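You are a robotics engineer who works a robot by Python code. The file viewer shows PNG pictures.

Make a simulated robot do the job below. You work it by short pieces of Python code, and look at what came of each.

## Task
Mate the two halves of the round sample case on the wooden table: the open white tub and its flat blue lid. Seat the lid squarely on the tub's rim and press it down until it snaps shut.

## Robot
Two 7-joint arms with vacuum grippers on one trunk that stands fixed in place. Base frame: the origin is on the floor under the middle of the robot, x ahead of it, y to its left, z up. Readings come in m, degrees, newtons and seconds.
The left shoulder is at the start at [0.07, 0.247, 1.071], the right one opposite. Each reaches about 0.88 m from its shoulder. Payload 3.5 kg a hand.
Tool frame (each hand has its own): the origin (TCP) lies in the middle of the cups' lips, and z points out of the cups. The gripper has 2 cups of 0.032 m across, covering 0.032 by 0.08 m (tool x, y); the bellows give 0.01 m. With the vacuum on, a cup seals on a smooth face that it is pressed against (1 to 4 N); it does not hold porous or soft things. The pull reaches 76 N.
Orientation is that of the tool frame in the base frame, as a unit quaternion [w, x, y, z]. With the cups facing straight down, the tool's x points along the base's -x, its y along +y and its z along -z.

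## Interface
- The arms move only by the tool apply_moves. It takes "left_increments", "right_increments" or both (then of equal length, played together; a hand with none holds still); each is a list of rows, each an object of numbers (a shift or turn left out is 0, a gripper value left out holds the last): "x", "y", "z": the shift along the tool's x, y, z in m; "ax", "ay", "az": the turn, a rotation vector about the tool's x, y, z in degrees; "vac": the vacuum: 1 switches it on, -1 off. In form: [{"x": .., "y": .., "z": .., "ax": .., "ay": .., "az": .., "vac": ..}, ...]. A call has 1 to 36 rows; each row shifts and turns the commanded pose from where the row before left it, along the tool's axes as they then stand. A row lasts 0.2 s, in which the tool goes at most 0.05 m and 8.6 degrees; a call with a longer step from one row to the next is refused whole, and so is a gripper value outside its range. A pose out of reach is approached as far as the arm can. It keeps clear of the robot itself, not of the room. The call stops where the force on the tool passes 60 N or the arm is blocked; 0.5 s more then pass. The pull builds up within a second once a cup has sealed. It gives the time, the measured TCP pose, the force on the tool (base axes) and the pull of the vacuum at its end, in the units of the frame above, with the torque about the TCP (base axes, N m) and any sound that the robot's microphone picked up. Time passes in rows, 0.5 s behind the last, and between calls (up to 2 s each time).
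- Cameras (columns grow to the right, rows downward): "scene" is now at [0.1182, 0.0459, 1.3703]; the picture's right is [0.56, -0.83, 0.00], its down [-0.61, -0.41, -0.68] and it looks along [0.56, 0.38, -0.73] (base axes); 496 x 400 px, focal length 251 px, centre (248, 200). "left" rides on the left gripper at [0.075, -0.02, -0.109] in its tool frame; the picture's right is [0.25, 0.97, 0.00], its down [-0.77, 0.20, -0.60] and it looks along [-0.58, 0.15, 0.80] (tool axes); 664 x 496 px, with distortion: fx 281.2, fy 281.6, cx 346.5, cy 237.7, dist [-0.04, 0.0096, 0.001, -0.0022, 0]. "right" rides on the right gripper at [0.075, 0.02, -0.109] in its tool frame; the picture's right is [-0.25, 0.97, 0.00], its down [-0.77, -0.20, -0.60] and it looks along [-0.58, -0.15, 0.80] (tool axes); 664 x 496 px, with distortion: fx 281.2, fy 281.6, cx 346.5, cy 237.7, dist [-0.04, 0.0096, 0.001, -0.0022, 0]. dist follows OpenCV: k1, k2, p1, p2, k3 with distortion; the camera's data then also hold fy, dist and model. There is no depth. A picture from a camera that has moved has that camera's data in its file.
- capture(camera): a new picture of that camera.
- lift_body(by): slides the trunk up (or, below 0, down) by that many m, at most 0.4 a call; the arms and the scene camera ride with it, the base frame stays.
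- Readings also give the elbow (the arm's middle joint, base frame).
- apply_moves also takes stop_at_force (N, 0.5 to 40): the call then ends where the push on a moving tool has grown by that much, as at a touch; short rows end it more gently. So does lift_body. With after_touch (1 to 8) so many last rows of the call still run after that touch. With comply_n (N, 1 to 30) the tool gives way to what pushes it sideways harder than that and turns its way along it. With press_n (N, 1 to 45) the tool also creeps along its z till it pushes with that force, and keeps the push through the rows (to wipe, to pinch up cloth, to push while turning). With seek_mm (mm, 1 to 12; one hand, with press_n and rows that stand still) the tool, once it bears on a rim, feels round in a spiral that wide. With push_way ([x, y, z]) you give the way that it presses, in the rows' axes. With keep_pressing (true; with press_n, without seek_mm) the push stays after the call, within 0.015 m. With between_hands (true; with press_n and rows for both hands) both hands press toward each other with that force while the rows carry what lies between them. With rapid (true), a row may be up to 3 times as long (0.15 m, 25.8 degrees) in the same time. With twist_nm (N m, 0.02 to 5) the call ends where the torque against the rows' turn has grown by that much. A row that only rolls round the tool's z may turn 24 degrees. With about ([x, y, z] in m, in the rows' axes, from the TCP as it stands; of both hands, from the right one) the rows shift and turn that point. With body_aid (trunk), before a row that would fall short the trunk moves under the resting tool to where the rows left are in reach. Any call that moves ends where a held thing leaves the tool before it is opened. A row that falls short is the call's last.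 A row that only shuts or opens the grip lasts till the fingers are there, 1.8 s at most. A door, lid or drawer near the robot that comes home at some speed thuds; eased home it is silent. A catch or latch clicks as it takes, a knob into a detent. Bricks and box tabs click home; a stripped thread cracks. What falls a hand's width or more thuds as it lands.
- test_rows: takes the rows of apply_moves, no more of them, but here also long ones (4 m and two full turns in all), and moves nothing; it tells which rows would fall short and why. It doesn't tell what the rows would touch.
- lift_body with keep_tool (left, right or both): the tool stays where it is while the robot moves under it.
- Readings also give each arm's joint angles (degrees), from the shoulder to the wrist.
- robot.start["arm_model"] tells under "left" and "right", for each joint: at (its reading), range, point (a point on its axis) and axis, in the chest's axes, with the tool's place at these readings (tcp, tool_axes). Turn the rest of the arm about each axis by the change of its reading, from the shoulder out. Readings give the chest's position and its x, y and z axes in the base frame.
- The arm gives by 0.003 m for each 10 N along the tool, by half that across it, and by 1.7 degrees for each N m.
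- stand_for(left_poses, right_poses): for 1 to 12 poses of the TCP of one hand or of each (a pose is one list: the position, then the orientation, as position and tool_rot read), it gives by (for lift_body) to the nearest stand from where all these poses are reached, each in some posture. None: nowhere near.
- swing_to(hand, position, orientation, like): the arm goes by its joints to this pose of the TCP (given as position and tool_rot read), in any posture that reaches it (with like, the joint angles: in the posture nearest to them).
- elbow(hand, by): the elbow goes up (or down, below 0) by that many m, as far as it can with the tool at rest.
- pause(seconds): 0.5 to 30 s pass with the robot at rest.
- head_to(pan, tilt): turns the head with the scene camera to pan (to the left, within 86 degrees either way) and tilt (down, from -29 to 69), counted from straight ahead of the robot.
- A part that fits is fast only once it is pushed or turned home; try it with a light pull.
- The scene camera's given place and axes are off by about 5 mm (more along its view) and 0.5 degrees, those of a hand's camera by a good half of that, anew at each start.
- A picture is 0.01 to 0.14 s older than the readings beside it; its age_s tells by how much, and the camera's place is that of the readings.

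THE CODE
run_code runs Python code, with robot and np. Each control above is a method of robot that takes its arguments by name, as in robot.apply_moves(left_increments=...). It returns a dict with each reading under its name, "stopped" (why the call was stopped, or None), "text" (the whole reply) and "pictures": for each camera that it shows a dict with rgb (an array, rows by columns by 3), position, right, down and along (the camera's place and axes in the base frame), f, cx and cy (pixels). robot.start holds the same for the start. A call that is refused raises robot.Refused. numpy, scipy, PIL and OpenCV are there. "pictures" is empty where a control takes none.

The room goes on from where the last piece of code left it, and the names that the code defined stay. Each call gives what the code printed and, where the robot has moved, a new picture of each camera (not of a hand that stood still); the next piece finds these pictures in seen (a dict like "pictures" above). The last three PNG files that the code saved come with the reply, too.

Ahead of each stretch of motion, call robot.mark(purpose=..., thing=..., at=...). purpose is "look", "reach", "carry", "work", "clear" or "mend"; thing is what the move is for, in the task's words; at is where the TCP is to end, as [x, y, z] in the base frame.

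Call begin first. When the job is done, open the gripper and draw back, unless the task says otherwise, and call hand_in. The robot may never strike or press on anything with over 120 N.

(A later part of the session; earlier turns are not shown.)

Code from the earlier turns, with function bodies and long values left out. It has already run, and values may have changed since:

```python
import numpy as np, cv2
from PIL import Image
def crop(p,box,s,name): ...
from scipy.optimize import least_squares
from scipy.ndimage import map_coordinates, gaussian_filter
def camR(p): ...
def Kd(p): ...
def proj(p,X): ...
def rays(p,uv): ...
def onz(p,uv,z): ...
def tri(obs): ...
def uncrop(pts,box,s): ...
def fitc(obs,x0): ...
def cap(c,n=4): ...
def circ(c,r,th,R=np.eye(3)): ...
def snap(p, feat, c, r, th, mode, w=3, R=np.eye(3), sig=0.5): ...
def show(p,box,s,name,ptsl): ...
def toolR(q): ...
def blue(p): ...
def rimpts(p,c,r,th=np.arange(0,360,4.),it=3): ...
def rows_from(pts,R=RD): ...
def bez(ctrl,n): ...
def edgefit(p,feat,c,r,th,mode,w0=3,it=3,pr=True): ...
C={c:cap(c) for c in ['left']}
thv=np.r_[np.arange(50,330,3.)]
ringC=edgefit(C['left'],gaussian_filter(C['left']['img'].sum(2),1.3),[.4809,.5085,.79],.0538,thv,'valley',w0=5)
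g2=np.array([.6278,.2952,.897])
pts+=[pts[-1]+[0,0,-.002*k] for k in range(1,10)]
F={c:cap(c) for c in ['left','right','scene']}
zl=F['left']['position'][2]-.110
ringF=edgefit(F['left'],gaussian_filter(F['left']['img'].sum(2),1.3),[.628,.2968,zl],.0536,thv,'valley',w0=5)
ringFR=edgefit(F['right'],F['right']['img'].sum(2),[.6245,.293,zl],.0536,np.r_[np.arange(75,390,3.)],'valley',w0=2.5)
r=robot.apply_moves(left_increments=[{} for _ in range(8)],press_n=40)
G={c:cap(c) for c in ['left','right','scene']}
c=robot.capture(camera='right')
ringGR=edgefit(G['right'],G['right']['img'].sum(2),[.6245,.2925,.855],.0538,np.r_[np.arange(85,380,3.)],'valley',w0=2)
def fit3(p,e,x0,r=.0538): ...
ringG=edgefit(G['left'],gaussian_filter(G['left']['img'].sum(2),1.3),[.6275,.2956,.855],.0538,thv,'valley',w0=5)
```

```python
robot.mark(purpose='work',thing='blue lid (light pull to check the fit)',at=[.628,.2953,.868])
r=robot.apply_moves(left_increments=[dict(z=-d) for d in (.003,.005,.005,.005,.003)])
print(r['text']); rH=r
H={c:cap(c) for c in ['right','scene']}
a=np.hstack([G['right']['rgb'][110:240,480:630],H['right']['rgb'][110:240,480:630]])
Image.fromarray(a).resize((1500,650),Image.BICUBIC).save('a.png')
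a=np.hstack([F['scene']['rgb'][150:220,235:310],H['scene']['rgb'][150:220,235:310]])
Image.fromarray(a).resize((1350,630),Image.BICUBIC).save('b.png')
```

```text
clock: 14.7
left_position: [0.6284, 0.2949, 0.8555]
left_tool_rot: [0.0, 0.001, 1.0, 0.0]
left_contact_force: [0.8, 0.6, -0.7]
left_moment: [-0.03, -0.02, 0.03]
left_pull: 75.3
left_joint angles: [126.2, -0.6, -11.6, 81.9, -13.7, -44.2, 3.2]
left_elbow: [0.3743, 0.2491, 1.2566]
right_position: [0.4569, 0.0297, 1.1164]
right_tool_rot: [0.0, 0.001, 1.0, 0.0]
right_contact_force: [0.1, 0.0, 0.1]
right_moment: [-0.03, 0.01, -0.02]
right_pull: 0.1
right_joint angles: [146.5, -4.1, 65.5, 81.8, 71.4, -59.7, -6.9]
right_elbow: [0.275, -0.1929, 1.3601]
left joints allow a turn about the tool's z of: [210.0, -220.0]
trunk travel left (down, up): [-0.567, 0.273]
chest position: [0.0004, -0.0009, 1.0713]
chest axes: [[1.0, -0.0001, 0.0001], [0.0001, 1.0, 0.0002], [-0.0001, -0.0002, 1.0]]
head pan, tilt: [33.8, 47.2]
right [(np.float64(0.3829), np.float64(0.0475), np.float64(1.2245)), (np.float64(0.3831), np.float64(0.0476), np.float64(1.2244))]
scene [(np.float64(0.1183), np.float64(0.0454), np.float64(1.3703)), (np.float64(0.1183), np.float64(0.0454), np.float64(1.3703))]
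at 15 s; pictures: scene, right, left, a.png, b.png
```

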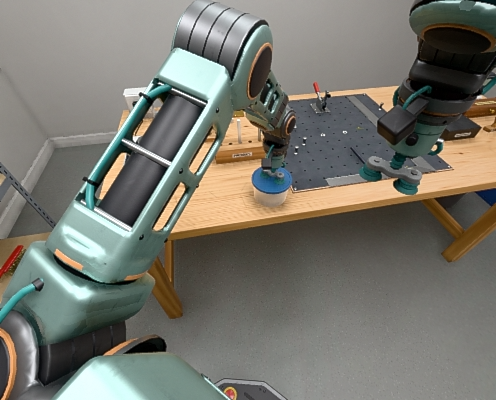

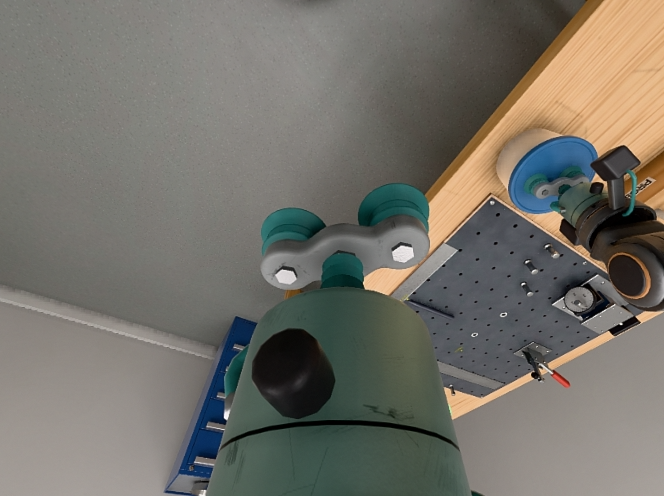

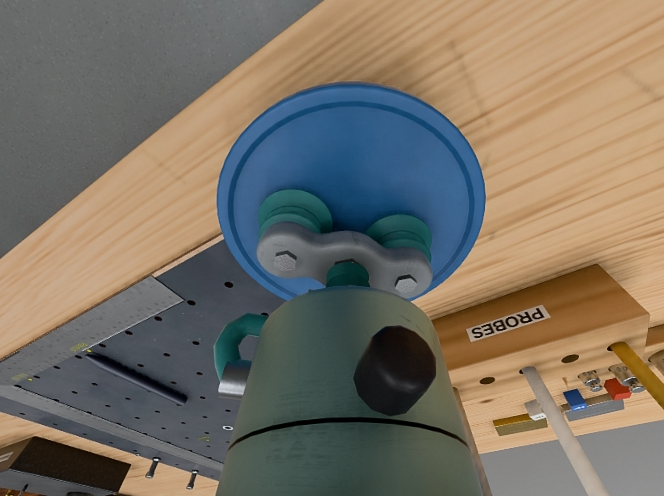

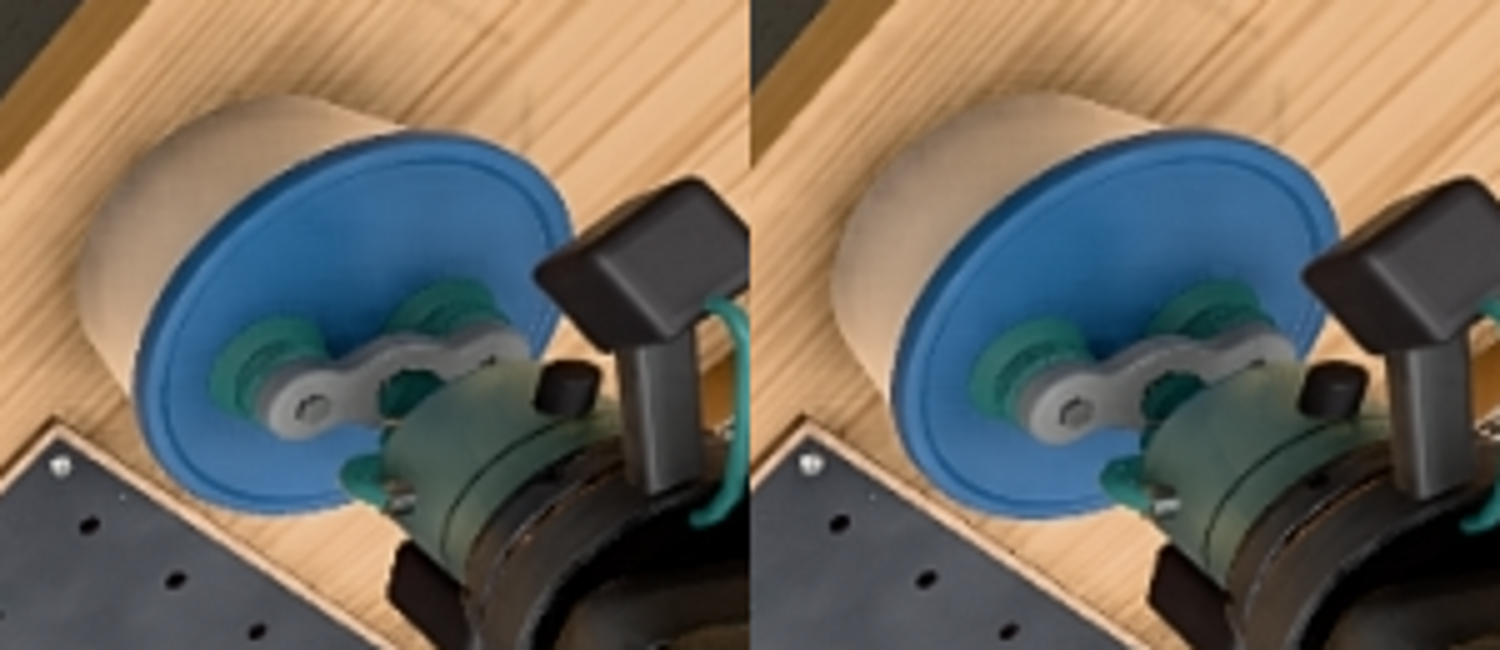

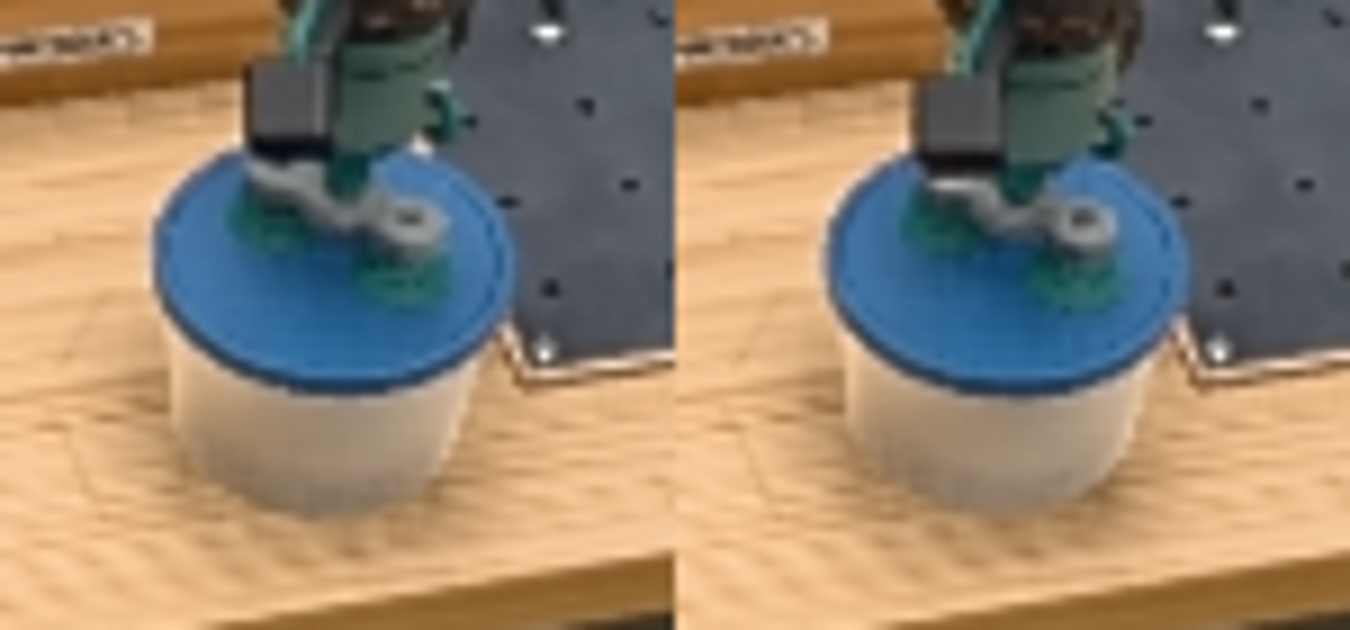

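```python
def align(a,b,box):
    ga=a.mean(2).astype(np.float32); gb=b.mean(2).astype(np.float32)
    m=np.zeros(ga.shape,np.uint8)
    for bx in box: m[bx[1]:bx[3],bx[0]:bx[2]]=1
    W=np.eye(2,3,dtype=np.float32)
    _,W=cv2.findTransformECC(ga,gb,W,cv2.MOTION_TRANSLATION,(3,200,1e-7),m,1); print(W[:,2])
    return cv2.warpAffine(b.astype(np.float32),W,ga.shape[::-1],flags=cv2.INTER_CUBIC|cv2.WARP_INVERSE_MAP)
out=[]
for cam,boxes,bx,s in (('right',[(440,130,488,260),(488,215,540,270),(500,60,600,110)],(485,115,565,200),6),('scene',[(296,150,340,200),(215,135,255,165),(230,215,320,235)],(240,165,305,220),8)):
    a=F[cam]['img']; b=align(a,H[cam]['img'],boxes)
    sl=np.s_[bx[1]:bx[3],bx[0]:bx[2]]
    im=np.clip(np.hstack([a[sl],b[sl],128+5*(b-a)[sl]]),0,255).astype(np.uint8)
    Image.fromarray(im).resize((im.shape[1]*s,im.shape[0]*s),Image.BICUBIC).save(cam+'.png')
    if cam=='scene':
        for q in (a,b): print((q[201:212,266:275,0]-q[201:212,266:275,2]).mean(1).round())
ringHR=edgefit(H['right'],H['right']['img'].sum(2),[.6245,.2925,.860],.0538,np.r_[np.arange(85,380,3.)],'valley',w0=2)
print(fit3(H['right'],ringHR,[.624,.293,.86]))
```

```text
[-0.12474385 -0.12743714]
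[0.23405018 0.00363932]
[45. 44. 42. 39. 39. 47. 62. 76. 84. 88. 90.]
[44. 43. 40. 38. 41. 51. 67. 78. 83. 86. 89.]
[0.6225 0.2917 0.86  ] 0.0536 0.0001 92
(array([0.6232, 0.2923, 0.859 ]), array([0.27, 0.04]))
at 15 s; pictures: right.png, scene.png
```

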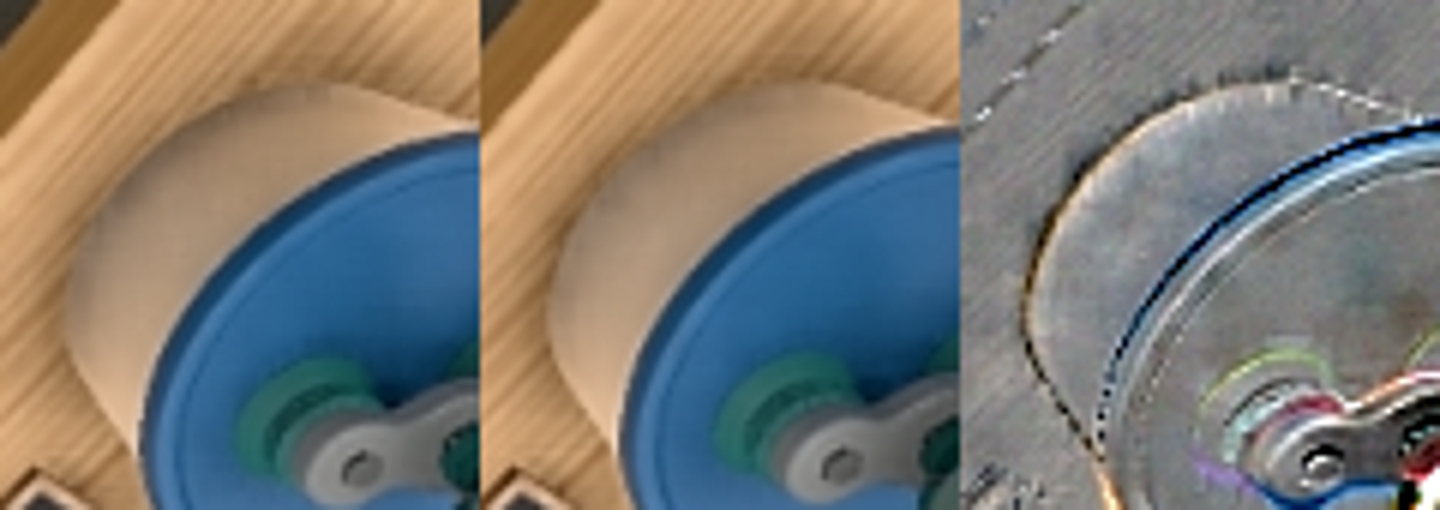

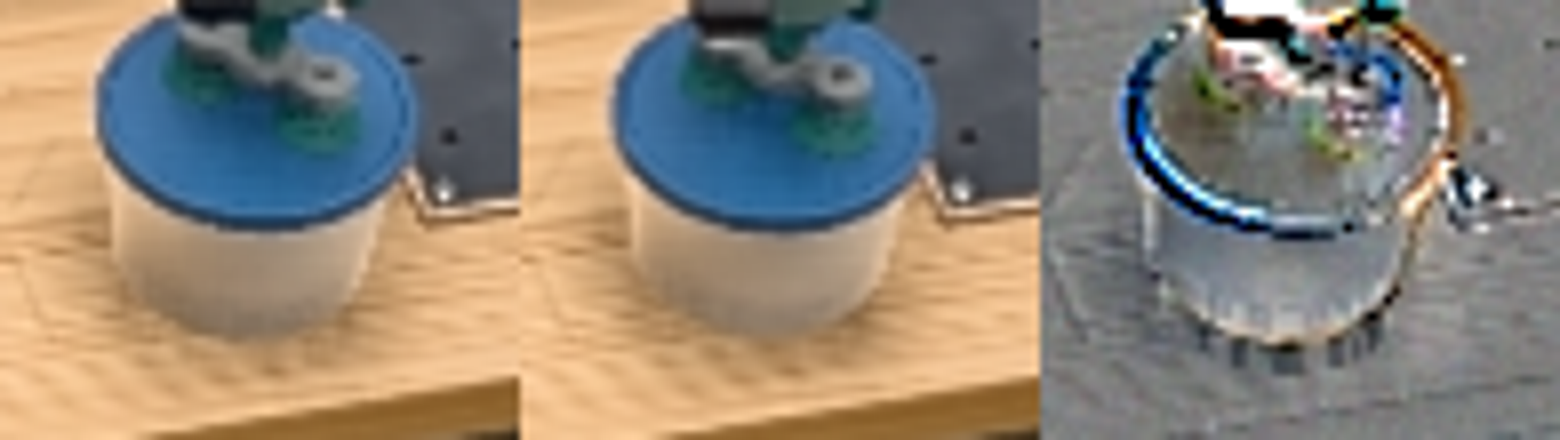

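```python
robot.mark(purpose='carry',thing='closed sample case',at=[.628,.295,.851])
r=robot.apply_moves(left_increments=[dict(z=.002)]*5,stop_at_force=4)
print(r['left_position'],r['left_contact_force'],r['stopped'],r.get('heard'))
robot.mark(purpose='clear',thing='closed sample case',at=[.575,.335,.985])
p2=np.array(r['left_position'])
r=robot.apply_moves(left_increments=[dict(vac=-1)])
print(r['left_position'],r['left_contact_force'],r['left_pull'],r.get('heard'))
if r['left_pull']<3:
    r=robot.apply_moves(left_increments=rows_from(bez([p2,p2+[0,0,.08],[.575,.335,.985]],8)))
    print(r['text'])
J={c:cap(c) for c in ['left','right','scene']}
crop(J['right'],(480,110,630,240),7,'b.png')
crop(J['scene'],(230,140,320,220),9,'c.png')
ringJR=edgefit(J['right'],J['right']['img'].sum(2),[.6235,.2925,.855],.0538,np.arange(0,360,3.),'valley',w0=2)
print(fit3(J['right'],ringJR,[.624,.293,.855]))
```

```text
[0.6277, 0.2944, 0.85] [-0.3, 0.1, -0.3] stopped in row 4 (left hand): the force on the tool changed by as much as was asked; the commanded pose now lies on the row's line, as far along as the tool got None
[0.6273, 0.2941, 0.8523] [0.1, -0.4, 2.6] 0.0 None
clock: 18.6
left_position: [0.5744, 0.3349, 0.9872]
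left_tool_rot: [0.001, 0.001, 1.0, 0.0]
left_contact_force: [0.3, 0.2, -0.3]
left_moment: [0.02, -0.01, -0.03]
left_pull: 0.1
left_joint angles: [145.0, 0.4, -17.1, 92.1, -15.9, -53.0, -1.6]
left_elbow: [0.3009, 0.2602, 1.3459]
right_position: [0.4575, 0.0292, 1.1153]
right_tool_rot: [0.0, 0.001, 1.0, 0.0]
right_contact_force: [-0.2, 0.1, -0.1]
right_moment: [-0.03, 0.02, 0.01]
right_pull: 0.1
right_joint angles: [146.4, -4.0, 65.5, 81.8, 71.4, -59.6, -6.8]
right_elbow: [0.2783, -0.1902, 1.36]
left joints allow a turn about the tool's z of: [200.0, -220.0]
trunk travel left (down, up): [-0.567, 0.273]
chest position: [0.0007, -0.0006, 1.0713]
chest axes: [[1.0, 0.0, -0.0002], [0.0, 1.0, -0.0001], [0.0002, 0.0001, 1.0]]
head pan, tilt: [33.8, 47.2]
left [(np.float64(0.4998), np.float64(0.3154), np.float64(1.097)), (np.float64(0.4998), np.float64(0.3154), np.float64(1.097))]
right [(np.float64(0.3832), np.float64(0.0478), np.float64(1.224)), (np.float64(0.3832), np.float64(0.0478), np.float64(1.224))]
scene [(np.float64(0.1182), np.float64(0.0457), np.float64(1.3703)), (np.float64(0.1182), np.float64(0.0457), np.float64(1.3703))]
[0.623  0.2921 0.855 ] 0.0537 0.00011 95
(array([0.6231, 0.2922, 0.8547]), array([ 0.28, -0.02]))
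at 19 s; pictures: scene, left, b.png, c.png
```

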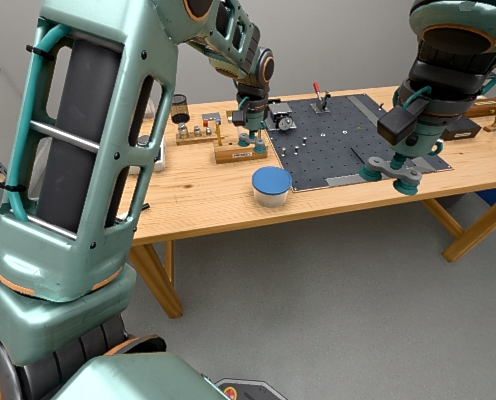

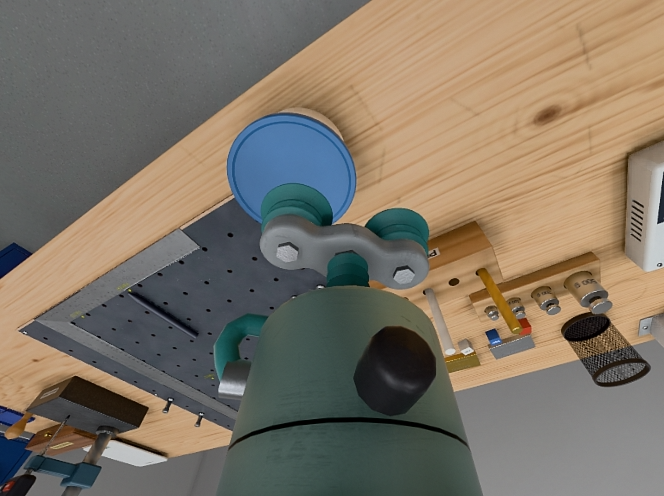

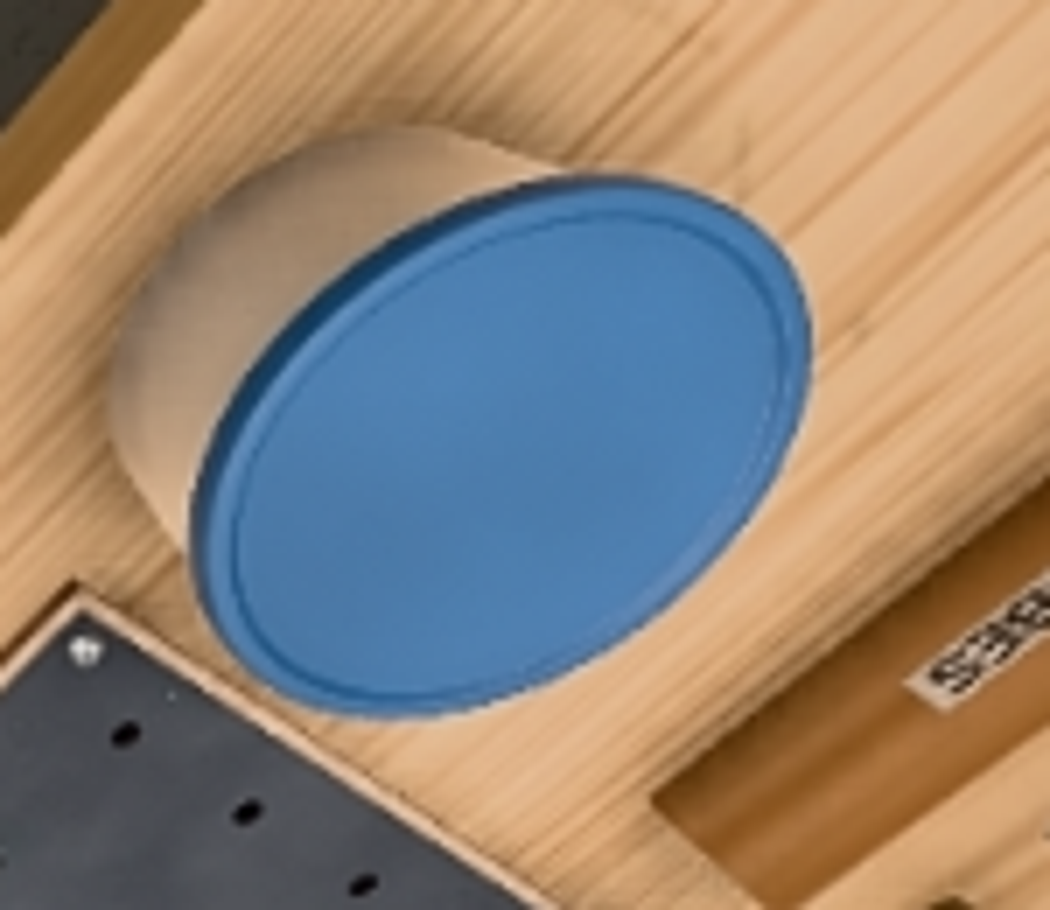

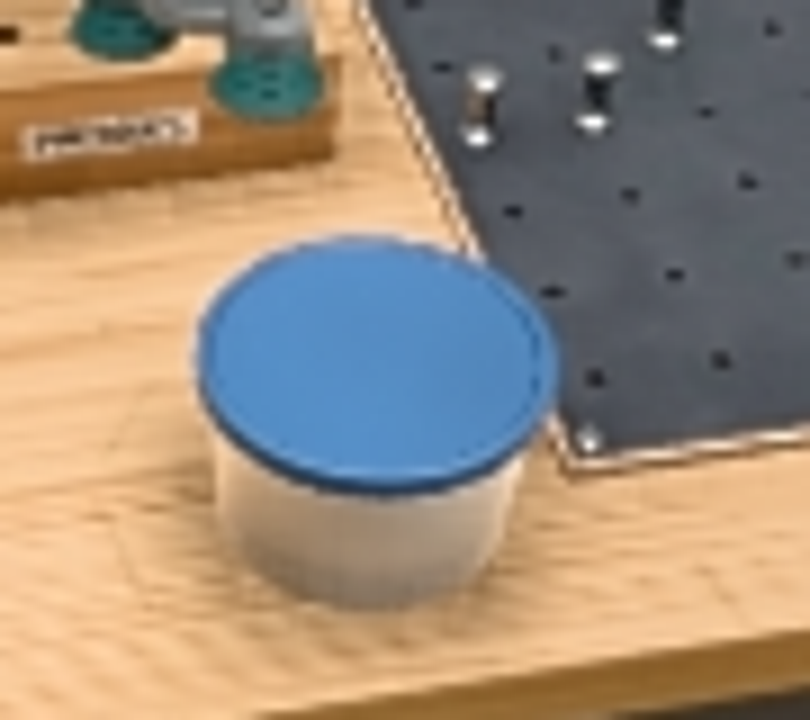

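Request:
hand_in()

```text
Handed in.
```

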